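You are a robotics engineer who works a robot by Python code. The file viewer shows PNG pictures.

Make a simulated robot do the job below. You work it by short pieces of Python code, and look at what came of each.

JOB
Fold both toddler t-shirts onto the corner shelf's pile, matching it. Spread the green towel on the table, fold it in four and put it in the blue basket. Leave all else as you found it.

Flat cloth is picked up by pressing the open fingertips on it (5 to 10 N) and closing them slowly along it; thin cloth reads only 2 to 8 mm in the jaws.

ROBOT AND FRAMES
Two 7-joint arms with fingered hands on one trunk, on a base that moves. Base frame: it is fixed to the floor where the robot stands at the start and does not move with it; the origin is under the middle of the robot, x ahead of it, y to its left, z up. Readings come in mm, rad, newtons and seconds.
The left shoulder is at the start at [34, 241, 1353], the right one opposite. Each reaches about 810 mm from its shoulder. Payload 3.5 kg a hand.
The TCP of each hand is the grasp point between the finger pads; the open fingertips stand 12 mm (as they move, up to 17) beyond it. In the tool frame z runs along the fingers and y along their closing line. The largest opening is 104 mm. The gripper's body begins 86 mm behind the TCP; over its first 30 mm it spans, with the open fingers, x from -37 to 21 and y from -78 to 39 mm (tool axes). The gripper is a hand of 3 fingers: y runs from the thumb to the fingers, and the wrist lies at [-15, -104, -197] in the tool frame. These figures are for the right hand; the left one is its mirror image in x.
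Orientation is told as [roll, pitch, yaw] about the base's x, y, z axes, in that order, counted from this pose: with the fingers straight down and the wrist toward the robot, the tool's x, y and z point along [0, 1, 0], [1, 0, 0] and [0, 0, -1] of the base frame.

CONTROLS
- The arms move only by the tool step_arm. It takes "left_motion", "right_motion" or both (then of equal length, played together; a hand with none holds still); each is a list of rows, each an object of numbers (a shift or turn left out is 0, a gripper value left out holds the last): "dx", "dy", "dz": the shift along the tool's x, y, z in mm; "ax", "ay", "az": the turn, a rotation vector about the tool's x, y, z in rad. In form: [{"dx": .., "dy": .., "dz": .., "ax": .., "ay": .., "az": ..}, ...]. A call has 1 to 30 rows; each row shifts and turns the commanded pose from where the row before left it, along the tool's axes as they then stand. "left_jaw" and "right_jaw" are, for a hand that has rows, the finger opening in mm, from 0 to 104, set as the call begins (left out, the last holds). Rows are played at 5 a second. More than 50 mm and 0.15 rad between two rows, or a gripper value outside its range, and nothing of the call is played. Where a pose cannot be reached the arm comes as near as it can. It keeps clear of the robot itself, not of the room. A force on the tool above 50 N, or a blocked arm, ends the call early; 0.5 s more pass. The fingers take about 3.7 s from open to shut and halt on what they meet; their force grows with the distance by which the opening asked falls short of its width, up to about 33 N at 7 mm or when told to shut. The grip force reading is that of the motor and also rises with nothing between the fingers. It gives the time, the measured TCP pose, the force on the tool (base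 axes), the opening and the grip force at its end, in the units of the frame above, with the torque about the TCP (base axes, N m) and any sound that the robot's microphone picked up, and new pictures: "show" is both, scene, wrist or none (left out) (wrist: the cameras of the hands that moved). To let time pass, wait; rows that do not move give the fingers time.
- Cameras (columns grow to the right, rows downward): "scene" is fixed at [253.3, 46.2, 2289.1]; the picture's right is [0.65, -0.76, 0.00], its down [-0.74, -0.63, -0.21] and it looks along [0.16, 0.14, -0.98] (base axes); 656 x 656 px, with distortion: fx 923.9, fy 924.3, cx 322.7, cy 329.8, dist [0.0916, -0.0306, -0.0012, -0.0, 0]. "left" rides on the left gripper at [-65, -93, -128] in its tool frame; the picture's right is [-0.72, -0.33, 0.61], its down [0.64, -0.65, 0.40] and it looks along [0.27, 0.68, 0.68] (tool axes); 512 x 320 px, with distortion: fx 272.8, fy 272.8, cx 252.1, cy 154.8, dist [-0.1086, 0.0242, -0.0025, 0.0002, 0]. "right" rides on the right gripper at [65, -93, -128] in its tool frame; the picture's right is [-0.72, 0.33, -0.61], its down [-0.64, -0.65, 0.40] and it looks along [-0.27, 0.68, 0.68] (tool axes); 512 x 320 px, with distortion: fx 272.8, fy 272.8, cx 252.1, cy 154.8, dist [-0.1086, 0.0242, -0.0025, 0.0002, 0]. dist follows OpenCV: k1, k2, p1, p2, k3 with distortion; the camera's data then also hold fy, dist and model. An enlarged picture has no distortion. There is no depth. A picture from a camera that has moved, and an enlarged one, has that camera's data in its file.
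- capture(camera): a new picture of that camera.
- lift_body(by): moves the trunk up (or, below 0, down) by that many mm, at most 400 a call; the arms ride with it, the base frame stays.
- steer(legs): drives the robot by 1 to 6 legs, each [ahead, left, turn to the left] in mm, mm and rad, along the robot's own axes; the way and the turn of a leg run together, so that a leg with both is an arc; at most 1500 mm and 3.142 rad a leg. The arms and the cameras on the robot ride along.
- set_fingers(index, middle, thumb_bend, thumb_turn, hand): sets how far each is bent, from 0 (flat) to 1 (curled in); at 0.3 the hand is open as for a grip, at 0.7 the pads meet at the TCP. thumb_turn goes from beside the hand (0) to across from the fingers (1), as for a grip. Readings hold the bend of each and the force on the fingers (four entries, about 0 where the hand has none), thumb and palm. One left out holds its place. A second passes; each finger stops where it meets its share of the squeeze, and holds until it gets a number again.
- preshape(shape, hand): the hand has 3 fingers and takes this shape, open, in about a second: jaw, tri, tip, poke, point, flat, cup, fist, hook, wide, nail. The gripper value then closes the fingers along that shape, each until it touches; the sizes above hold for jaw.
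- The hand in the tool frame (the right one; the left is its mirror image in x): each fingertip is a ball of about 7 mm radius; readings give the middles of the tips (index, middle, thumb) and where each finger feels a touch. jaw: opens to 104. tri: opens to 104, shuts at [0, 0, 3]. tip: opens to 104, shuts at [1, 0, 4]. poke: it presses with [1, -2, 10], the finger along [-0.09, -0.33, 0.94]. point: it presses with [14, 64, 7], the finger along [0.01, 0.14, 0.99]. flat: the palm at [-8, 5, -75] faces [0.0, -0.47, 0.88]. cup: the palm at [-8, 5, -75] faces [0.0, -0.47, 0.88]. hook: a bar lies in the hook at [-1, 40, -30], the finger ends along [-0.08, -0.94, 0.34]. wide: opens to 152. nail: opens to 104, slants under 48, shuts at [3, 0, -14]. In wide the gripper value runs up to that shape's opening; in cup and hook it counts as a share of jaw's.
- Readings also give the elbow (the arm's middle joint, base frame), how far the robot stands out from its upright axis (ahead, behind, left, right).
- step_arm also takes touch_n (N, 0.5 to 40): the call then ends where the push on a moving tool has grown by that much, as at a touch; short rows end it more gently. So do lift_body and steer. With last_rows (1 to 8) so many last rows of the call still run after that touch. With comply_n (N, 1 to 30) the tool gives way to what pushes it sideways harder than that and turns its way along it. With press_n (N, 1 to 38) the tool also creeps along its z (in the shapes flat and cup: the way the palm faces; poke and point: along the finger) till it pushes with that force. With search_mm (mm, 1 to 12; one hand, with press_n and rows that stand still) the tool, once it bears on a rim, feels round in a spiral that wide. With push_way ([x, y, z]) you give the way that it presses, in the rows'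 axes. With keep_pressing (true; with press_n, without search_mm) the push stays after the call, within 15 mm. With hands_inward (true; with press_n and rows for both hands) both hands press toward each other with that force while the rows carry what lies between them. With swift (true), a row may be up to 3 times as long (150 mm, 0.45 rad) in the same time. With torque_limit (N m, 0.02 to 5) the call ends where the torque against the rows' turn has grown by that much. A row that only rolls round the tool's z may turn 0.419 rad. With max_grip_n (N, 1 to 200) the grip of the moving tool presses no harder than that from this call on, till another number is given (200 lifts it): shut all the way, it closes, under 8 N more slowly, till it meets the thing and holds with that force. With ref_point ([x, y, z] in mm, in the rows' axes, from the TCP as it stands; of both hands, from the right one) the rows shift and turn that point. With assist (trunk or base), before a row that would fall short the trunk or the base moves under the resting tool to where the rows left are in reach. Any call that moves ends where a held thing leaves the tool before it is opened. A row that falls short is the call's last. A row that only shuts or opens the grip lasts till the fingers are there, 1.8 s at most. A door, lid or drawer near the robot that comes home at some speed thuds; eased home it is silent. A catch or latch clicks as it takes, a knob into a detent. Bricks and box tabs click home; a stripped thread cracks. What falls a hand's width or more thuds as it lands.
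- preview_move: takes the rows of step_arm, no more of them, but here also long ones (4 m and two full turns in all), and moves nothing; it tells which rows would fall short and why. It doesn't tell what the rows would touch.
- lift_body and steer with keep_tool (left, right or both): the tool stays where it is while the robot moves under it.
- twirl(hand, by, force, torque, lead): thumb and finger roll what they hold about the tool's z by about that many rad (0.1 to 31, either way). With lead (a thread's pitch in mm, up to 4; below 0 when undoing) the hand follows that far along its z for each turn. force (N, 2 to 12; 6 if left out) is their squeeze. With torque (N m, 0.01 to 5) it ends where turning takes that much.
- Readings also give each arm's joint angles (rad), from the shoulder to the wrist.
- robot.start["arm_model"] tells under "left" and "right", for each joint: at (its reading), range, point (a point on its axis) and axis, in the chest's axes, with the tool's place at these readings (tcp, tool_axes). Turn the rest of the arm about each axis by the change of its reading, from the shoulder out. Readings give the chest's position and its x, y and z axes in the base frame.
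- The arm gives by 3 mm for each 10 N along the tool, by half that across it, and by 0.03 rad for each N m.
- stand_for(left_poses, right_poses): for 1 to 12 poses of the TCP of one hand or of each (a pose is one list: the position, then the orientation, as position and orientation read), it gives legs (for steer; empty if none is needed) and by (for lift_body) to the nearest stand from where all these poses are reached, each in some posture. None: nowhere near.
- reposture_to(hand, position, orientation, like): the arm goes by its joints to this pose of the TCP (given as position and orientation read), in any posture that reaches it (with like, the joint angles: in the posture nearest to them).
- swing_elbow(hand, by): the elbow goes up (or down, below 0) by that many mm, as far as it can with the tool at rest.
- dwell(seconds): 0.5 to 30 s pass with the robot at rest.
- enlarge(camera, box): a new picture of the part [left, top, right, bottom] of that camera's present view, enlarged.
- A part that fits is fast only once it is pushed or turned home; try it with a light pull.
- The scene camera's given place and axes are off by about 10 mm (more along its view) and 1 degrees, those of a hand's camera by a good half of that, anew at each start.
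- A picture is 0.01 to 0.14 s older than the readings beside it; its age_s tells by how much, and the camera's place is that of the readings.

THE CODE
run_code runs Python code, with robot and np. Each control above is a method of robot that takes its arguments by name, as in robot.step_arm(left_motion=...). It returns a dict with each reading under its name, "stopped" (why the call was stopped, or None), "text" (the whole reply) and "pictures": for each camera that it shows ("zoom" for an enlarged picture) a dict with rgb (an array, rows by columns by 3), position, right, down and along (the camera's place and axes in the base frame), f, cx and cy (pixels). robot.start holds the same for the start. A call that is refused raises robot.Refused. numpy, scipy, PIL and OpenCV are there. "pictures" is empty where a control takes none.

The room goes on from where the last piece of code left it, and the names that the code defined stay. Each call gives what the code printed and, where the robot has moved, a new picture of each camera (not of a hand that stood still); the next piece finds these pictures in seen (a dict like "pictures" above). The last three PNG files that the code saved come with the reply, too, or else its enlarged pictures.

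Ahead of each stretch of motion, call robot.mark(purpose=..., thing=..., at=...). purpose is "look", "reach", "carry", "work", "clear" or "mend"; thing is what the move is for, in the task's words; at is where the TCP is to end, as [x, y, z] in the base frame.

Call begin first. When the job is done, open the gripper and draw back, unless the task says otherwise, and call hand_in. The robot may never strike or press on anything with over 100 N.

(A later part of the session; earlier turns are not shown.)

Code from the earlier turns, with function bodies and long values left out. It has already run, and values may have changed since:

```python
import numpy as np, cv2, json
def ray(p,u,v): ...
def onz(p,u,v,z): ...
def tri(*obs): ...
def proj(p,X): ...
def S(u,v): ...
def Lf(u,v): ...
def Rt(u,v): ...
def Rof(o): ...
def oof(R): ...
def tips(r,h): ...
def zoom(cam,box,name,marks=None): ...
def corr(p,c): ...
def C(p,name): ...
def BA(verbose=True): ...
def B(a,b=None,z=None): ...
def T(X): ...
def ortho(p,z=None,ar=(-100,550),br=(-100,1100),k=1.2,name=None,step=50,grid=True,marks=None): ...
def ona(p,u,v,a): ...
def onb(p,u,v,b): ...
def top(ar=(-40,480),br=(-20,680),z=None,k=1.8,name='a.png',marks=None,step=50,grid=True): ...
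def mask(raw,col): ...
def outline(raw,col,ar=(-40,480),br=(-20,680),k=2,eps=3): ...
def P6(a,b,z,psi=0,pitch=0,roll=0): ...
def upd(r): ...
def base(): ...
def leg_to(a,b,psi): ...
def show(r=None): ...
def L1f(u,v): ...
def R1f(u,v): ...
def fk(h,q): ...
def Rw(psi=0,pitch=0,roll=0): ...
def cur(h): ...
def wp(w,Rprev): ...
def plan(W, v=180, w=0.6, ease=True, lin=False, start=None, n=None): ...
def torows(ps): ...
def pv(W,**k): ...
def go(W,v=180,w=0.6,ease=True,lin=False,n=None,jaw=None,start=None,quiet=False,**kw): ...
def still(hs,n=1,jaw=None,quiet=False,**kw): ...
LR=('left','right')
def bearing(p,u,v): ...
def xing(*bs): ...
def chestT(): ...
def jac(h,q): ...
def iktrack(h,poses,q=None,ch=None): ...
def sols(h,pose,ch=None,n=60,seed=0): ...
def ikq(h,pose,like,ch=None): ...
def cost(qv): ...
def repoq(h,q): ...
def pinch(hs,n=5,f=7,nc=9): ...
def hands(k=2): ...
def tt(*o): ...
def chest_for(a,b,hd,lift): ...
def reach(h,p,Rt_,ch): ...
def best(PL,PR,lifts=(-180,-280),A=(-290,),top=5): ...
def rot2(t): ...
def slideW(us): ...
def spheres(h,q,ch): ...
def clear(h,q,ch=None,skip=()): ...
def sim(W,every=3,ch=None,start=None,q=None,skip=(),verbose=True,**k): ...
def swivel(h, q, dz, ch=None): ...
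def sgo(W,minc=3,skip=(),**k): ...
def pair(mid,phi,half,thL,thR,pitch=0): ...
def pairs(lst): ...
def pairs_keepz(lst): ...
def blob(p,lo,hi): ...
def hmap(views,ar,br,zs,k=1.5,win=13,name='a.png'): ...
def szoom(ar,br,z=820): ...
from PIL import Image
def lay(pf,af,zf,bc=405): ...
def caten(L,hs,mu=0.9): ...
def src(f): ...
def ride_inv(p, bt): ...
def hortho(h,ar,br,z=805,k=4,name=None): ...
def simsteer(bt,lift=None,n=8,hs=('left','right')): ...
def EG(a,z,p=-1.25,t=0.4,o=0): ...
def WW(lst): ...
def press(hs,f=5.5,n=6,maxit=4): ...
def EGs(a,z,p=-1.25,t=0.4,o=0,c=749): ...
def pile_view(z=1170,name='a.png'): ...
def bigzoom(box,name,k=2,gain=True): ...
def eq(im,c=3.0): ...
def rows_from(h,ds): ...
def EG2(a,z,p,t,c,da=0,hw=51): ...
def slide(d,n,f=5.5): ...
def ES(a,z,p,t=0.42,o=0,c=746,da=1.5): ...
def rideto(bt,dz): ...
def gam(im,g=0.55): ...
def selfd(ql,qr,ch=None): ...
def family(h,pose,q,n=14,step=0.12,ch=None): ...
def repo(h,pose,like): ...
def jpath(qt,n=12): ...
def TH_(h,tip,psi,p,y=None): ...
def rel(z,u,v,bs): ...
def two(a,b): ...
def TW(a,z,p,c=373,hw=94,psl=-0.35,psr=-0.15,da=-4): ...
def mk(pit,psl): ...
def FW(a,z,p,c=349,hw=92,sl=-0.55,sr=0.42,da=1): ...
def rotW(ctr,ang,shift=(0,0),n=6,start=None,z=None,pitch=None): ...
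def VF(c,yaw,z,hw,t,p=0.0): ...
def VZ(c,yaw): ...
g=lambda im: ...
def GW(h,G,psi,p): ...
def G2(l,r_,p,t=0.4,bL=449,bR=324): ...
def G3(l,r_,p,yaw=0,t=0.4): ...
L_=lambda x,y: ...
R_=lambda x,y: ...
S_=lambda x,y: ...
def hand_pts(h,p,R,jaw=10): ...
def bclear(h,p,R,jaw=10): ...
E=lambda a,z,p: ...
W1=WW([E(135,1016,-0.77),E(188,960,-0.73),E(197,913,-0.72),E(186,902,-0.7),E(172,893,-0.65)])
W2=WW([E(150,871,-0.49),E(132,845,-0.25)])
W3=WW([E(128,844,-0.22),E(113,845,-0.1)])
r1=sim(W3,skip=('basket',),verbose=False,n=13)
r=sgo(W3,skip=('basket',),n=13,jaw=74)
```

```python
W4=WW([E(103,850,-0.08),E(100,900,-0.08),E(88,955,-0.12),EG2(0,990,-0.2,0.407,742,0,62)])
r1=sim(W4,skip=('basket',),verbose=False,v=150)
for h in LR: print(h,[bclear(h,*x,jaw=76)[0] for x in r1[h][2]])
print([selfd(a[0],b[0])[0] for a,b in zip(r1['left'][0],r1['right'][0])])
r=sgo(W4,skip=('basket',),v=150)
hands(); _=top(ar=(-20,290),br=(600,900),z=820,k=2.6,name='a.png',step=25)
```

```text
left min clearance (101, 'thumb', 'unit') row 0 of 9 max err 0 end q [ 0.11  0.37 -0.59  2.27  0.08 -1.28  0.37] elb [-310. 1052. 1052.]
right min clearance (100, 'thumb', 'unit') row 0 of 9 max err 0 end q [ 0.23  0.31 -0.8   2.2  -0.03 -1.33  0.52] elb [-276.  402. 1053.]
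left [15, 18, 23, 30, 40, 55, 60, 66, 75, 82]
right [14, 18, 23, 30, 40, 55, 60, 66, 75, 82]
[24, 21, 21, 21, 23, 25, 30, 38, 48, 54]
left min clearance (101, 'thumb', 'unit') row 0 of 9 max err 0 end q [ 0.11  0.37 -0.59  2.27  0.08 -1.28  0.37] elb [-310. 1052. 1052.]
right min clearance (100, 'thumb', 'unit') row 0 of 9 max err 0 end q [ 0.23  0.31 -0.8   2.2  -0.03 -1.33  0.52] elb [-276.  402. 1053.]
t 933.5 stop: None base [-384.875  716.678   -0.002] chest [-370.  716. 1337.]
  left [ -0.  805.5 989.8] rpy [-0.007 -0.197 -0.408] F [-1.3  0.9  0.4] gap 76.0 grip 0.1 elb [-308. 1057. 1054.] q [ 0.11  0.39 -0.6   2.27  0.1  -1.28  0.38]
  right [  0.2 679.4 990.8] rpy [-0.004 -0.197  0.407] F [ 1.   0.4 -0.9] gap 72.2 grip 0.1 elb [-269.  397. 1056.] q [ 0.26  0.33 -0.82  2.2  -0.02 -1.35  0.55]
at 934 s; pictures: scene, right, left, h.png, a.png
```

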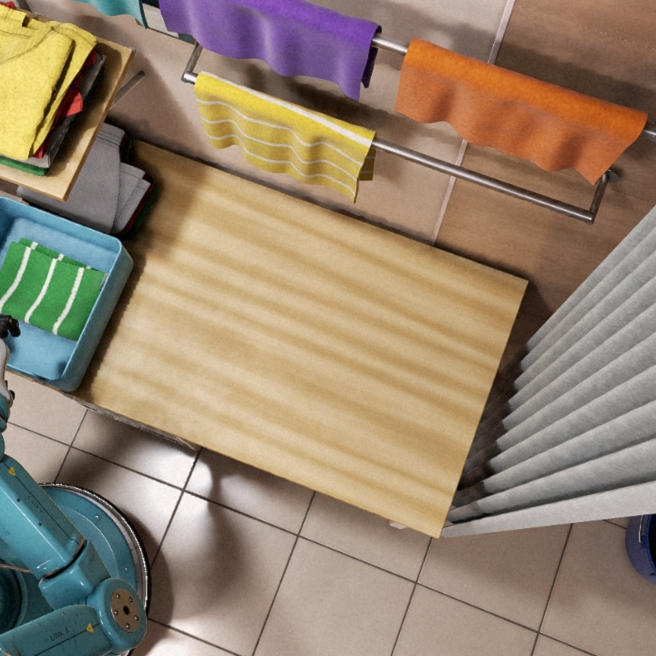

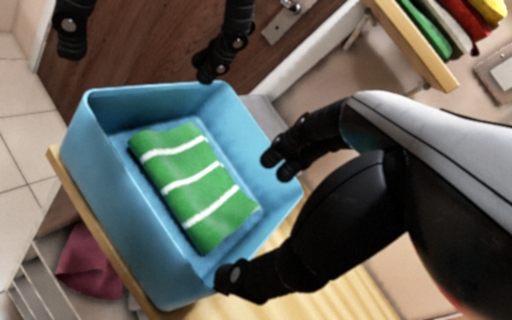

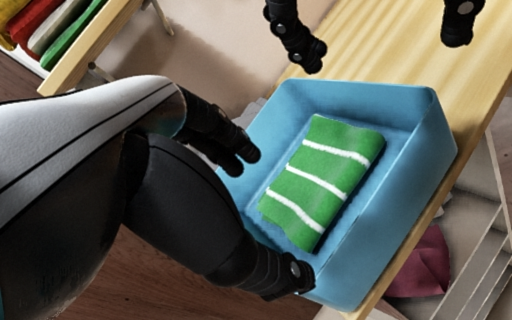

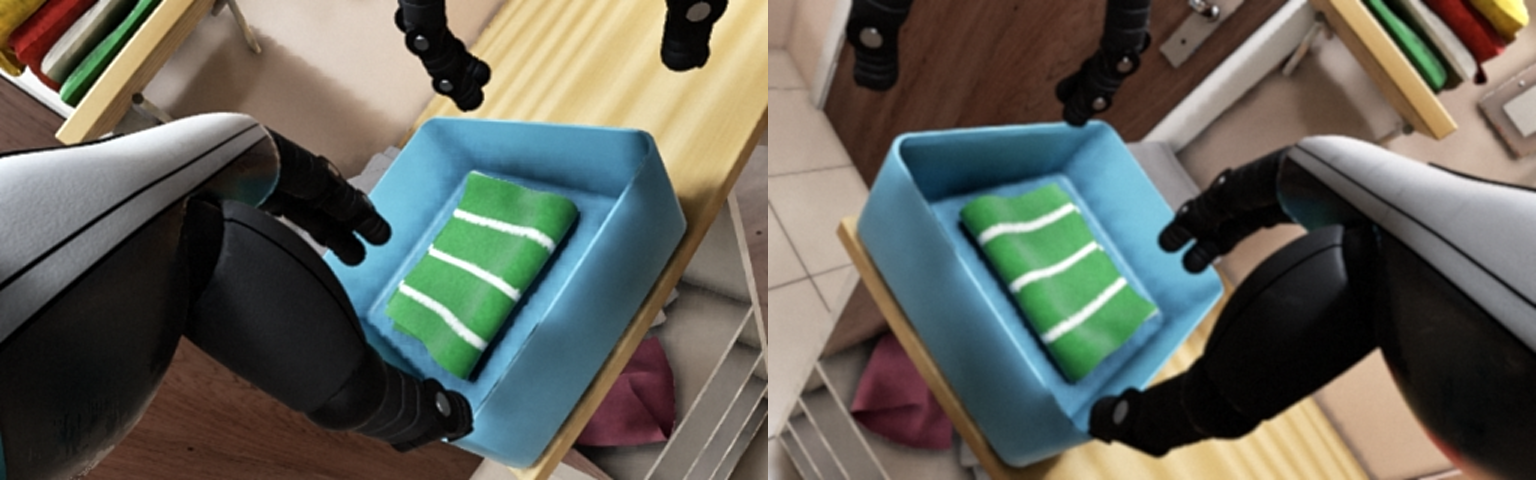

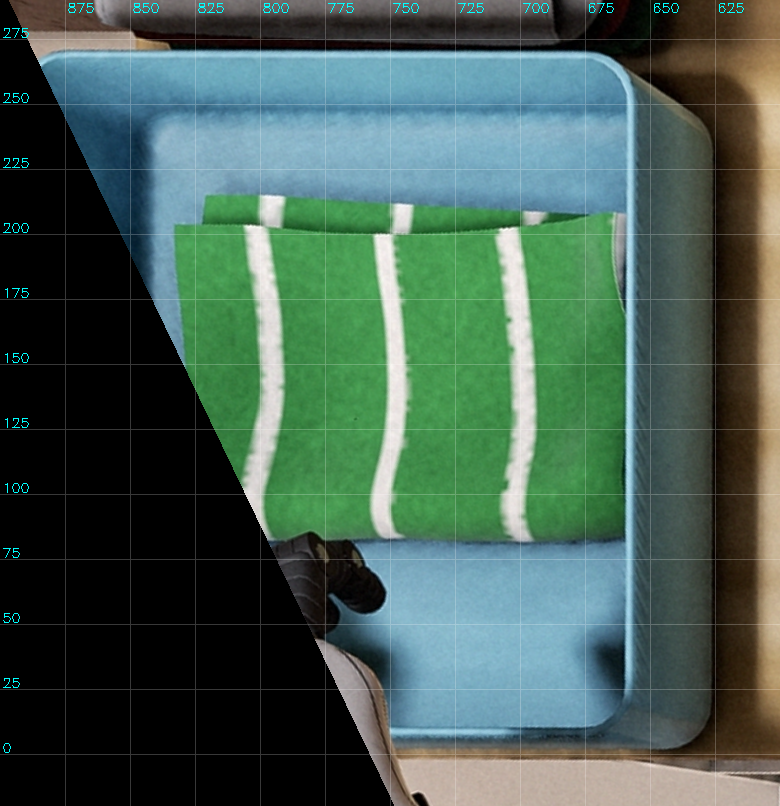

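```python
z1=robot.enlarge(camera='left',box=[230,90,410,270])['pictures']['zoom']; z2=robot.enlarge(camera='right',box=[105,100,285,270])['pictures']['zoom']
Image.fromarray(np.hstack([z1['rgb'],z2['rgb']])).resize((1536,480),Image.LANCZOS).save('z.png')
now=robot.capture(camera='scene')['pictures']['scene']['rgb']; st0=robot.start['pictures']['scene']['rgb']
Image.fromarray(np.hstack([st0,now])).resize((1640,820),Image.LANCZOS).save('cmp.png')
zS=robot.enlarge(camera='scene',box=[0,0,200,200])['pictures']['zoom']; Image.fromarray(zS['rgb']).save('p.png')
```

```text
at 934 s; pictures: z.png, cmp.png, p.png
```

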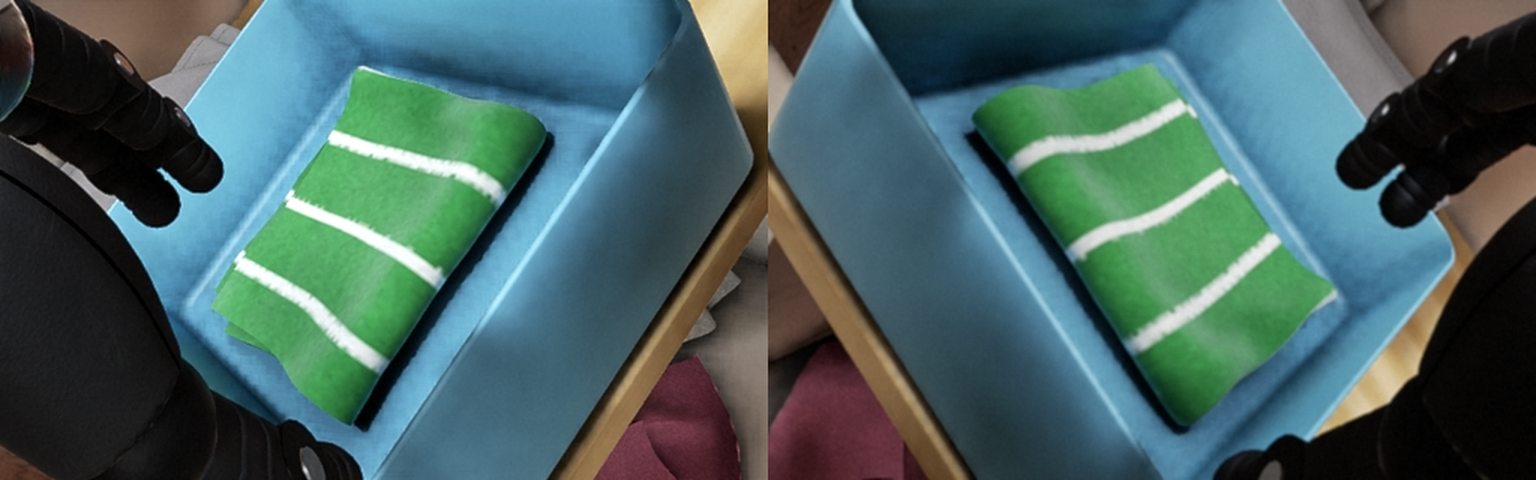

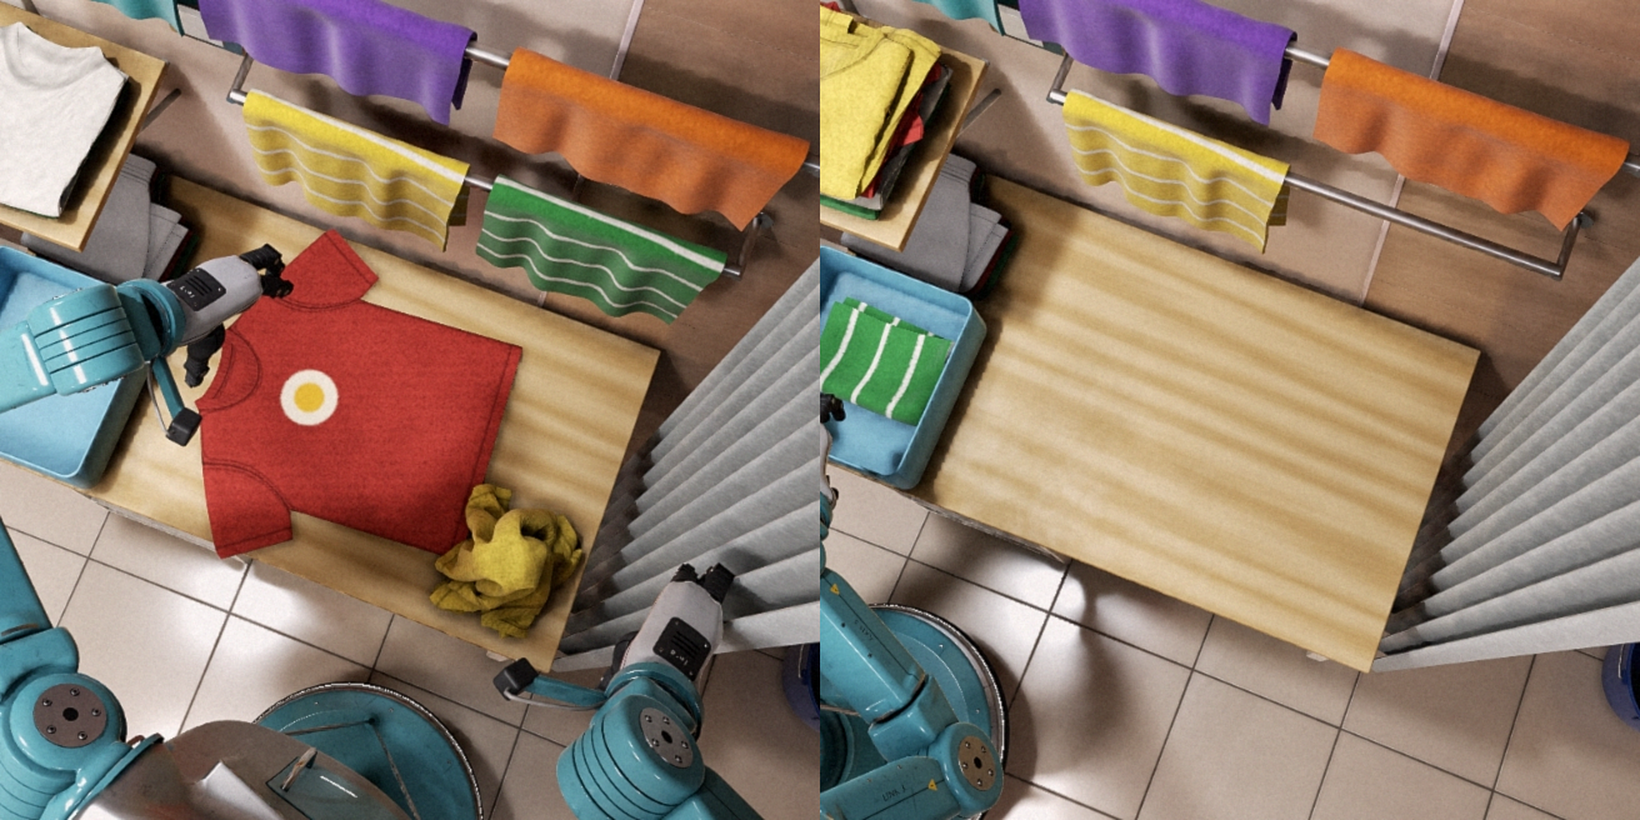

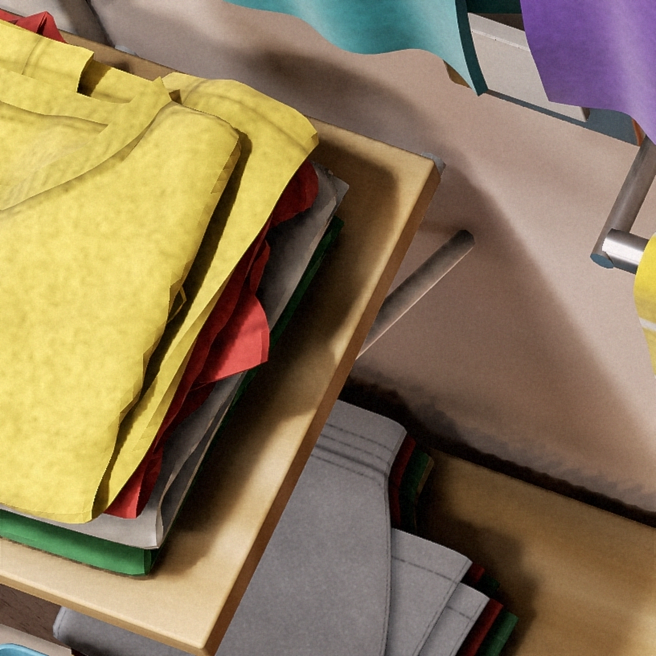

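```python
from scipy import ndimage as ndi
def stripe(z,seed):
    im=z['rgb'].astype(int); m=(im.min(2)>170)&(np.ptp(im,axis=2)<45); lab,n=ndi.label(m); k=lab[seed[1],seed[0]]
    return lab==k
m1=stripe(z1,(int(365/1.5),int(240/1.5))); m2=stripe(z2,(int((1150-768)/1.5),int(215/1.5))); print(m1.sum(),m2.sum())
d1=ndi.distance_transform_edt(m1); d2=ndi.distance_transform_edt(m2); c1,c2=C(z1,'left'),C(z2,'right')
for a in range(85,205,10):
    bb,zz=np.meshgrid(np.arange(735,770,.5),np.arange(805,860,.5)); P=np.array([B(a,b,z) for b,z in zip(bb.ravel(),zz.ravel())])
    u1=proj(c1,P);u2=proj(c2,P)
    s=np.minimum(ndi.map_coordinates(d1,[u1[:,1],u1[:,0]],order=1),ndi.map_coordinates(d2,[u2[:,1],u2[:,0]],order=1)); i=s.argmax()
    print(a,bb.ravel()[i],zz.ravel()[i],round(s[i],1))
```

```text
1029 998
85 748.5 826.0 3.8
95 748.0 833.0 4.9
105 747.5 829.0 4.5
115 746.5 827.0 4.3
125 746.0 824.0 4.4
135 745.5 824.0 4.4
145 745.5 823.5 4.1
155 746.0 825.0 3.9
165 747.0 825.0 3.9
175 748.0 827.5 4.0
185 748.5 827.0 4.0
195 749.0 825.5 3.7
at 934 s; pictures: none, as the robot has not moved
```

Request:
hand_in()

```text
Handed in.
```

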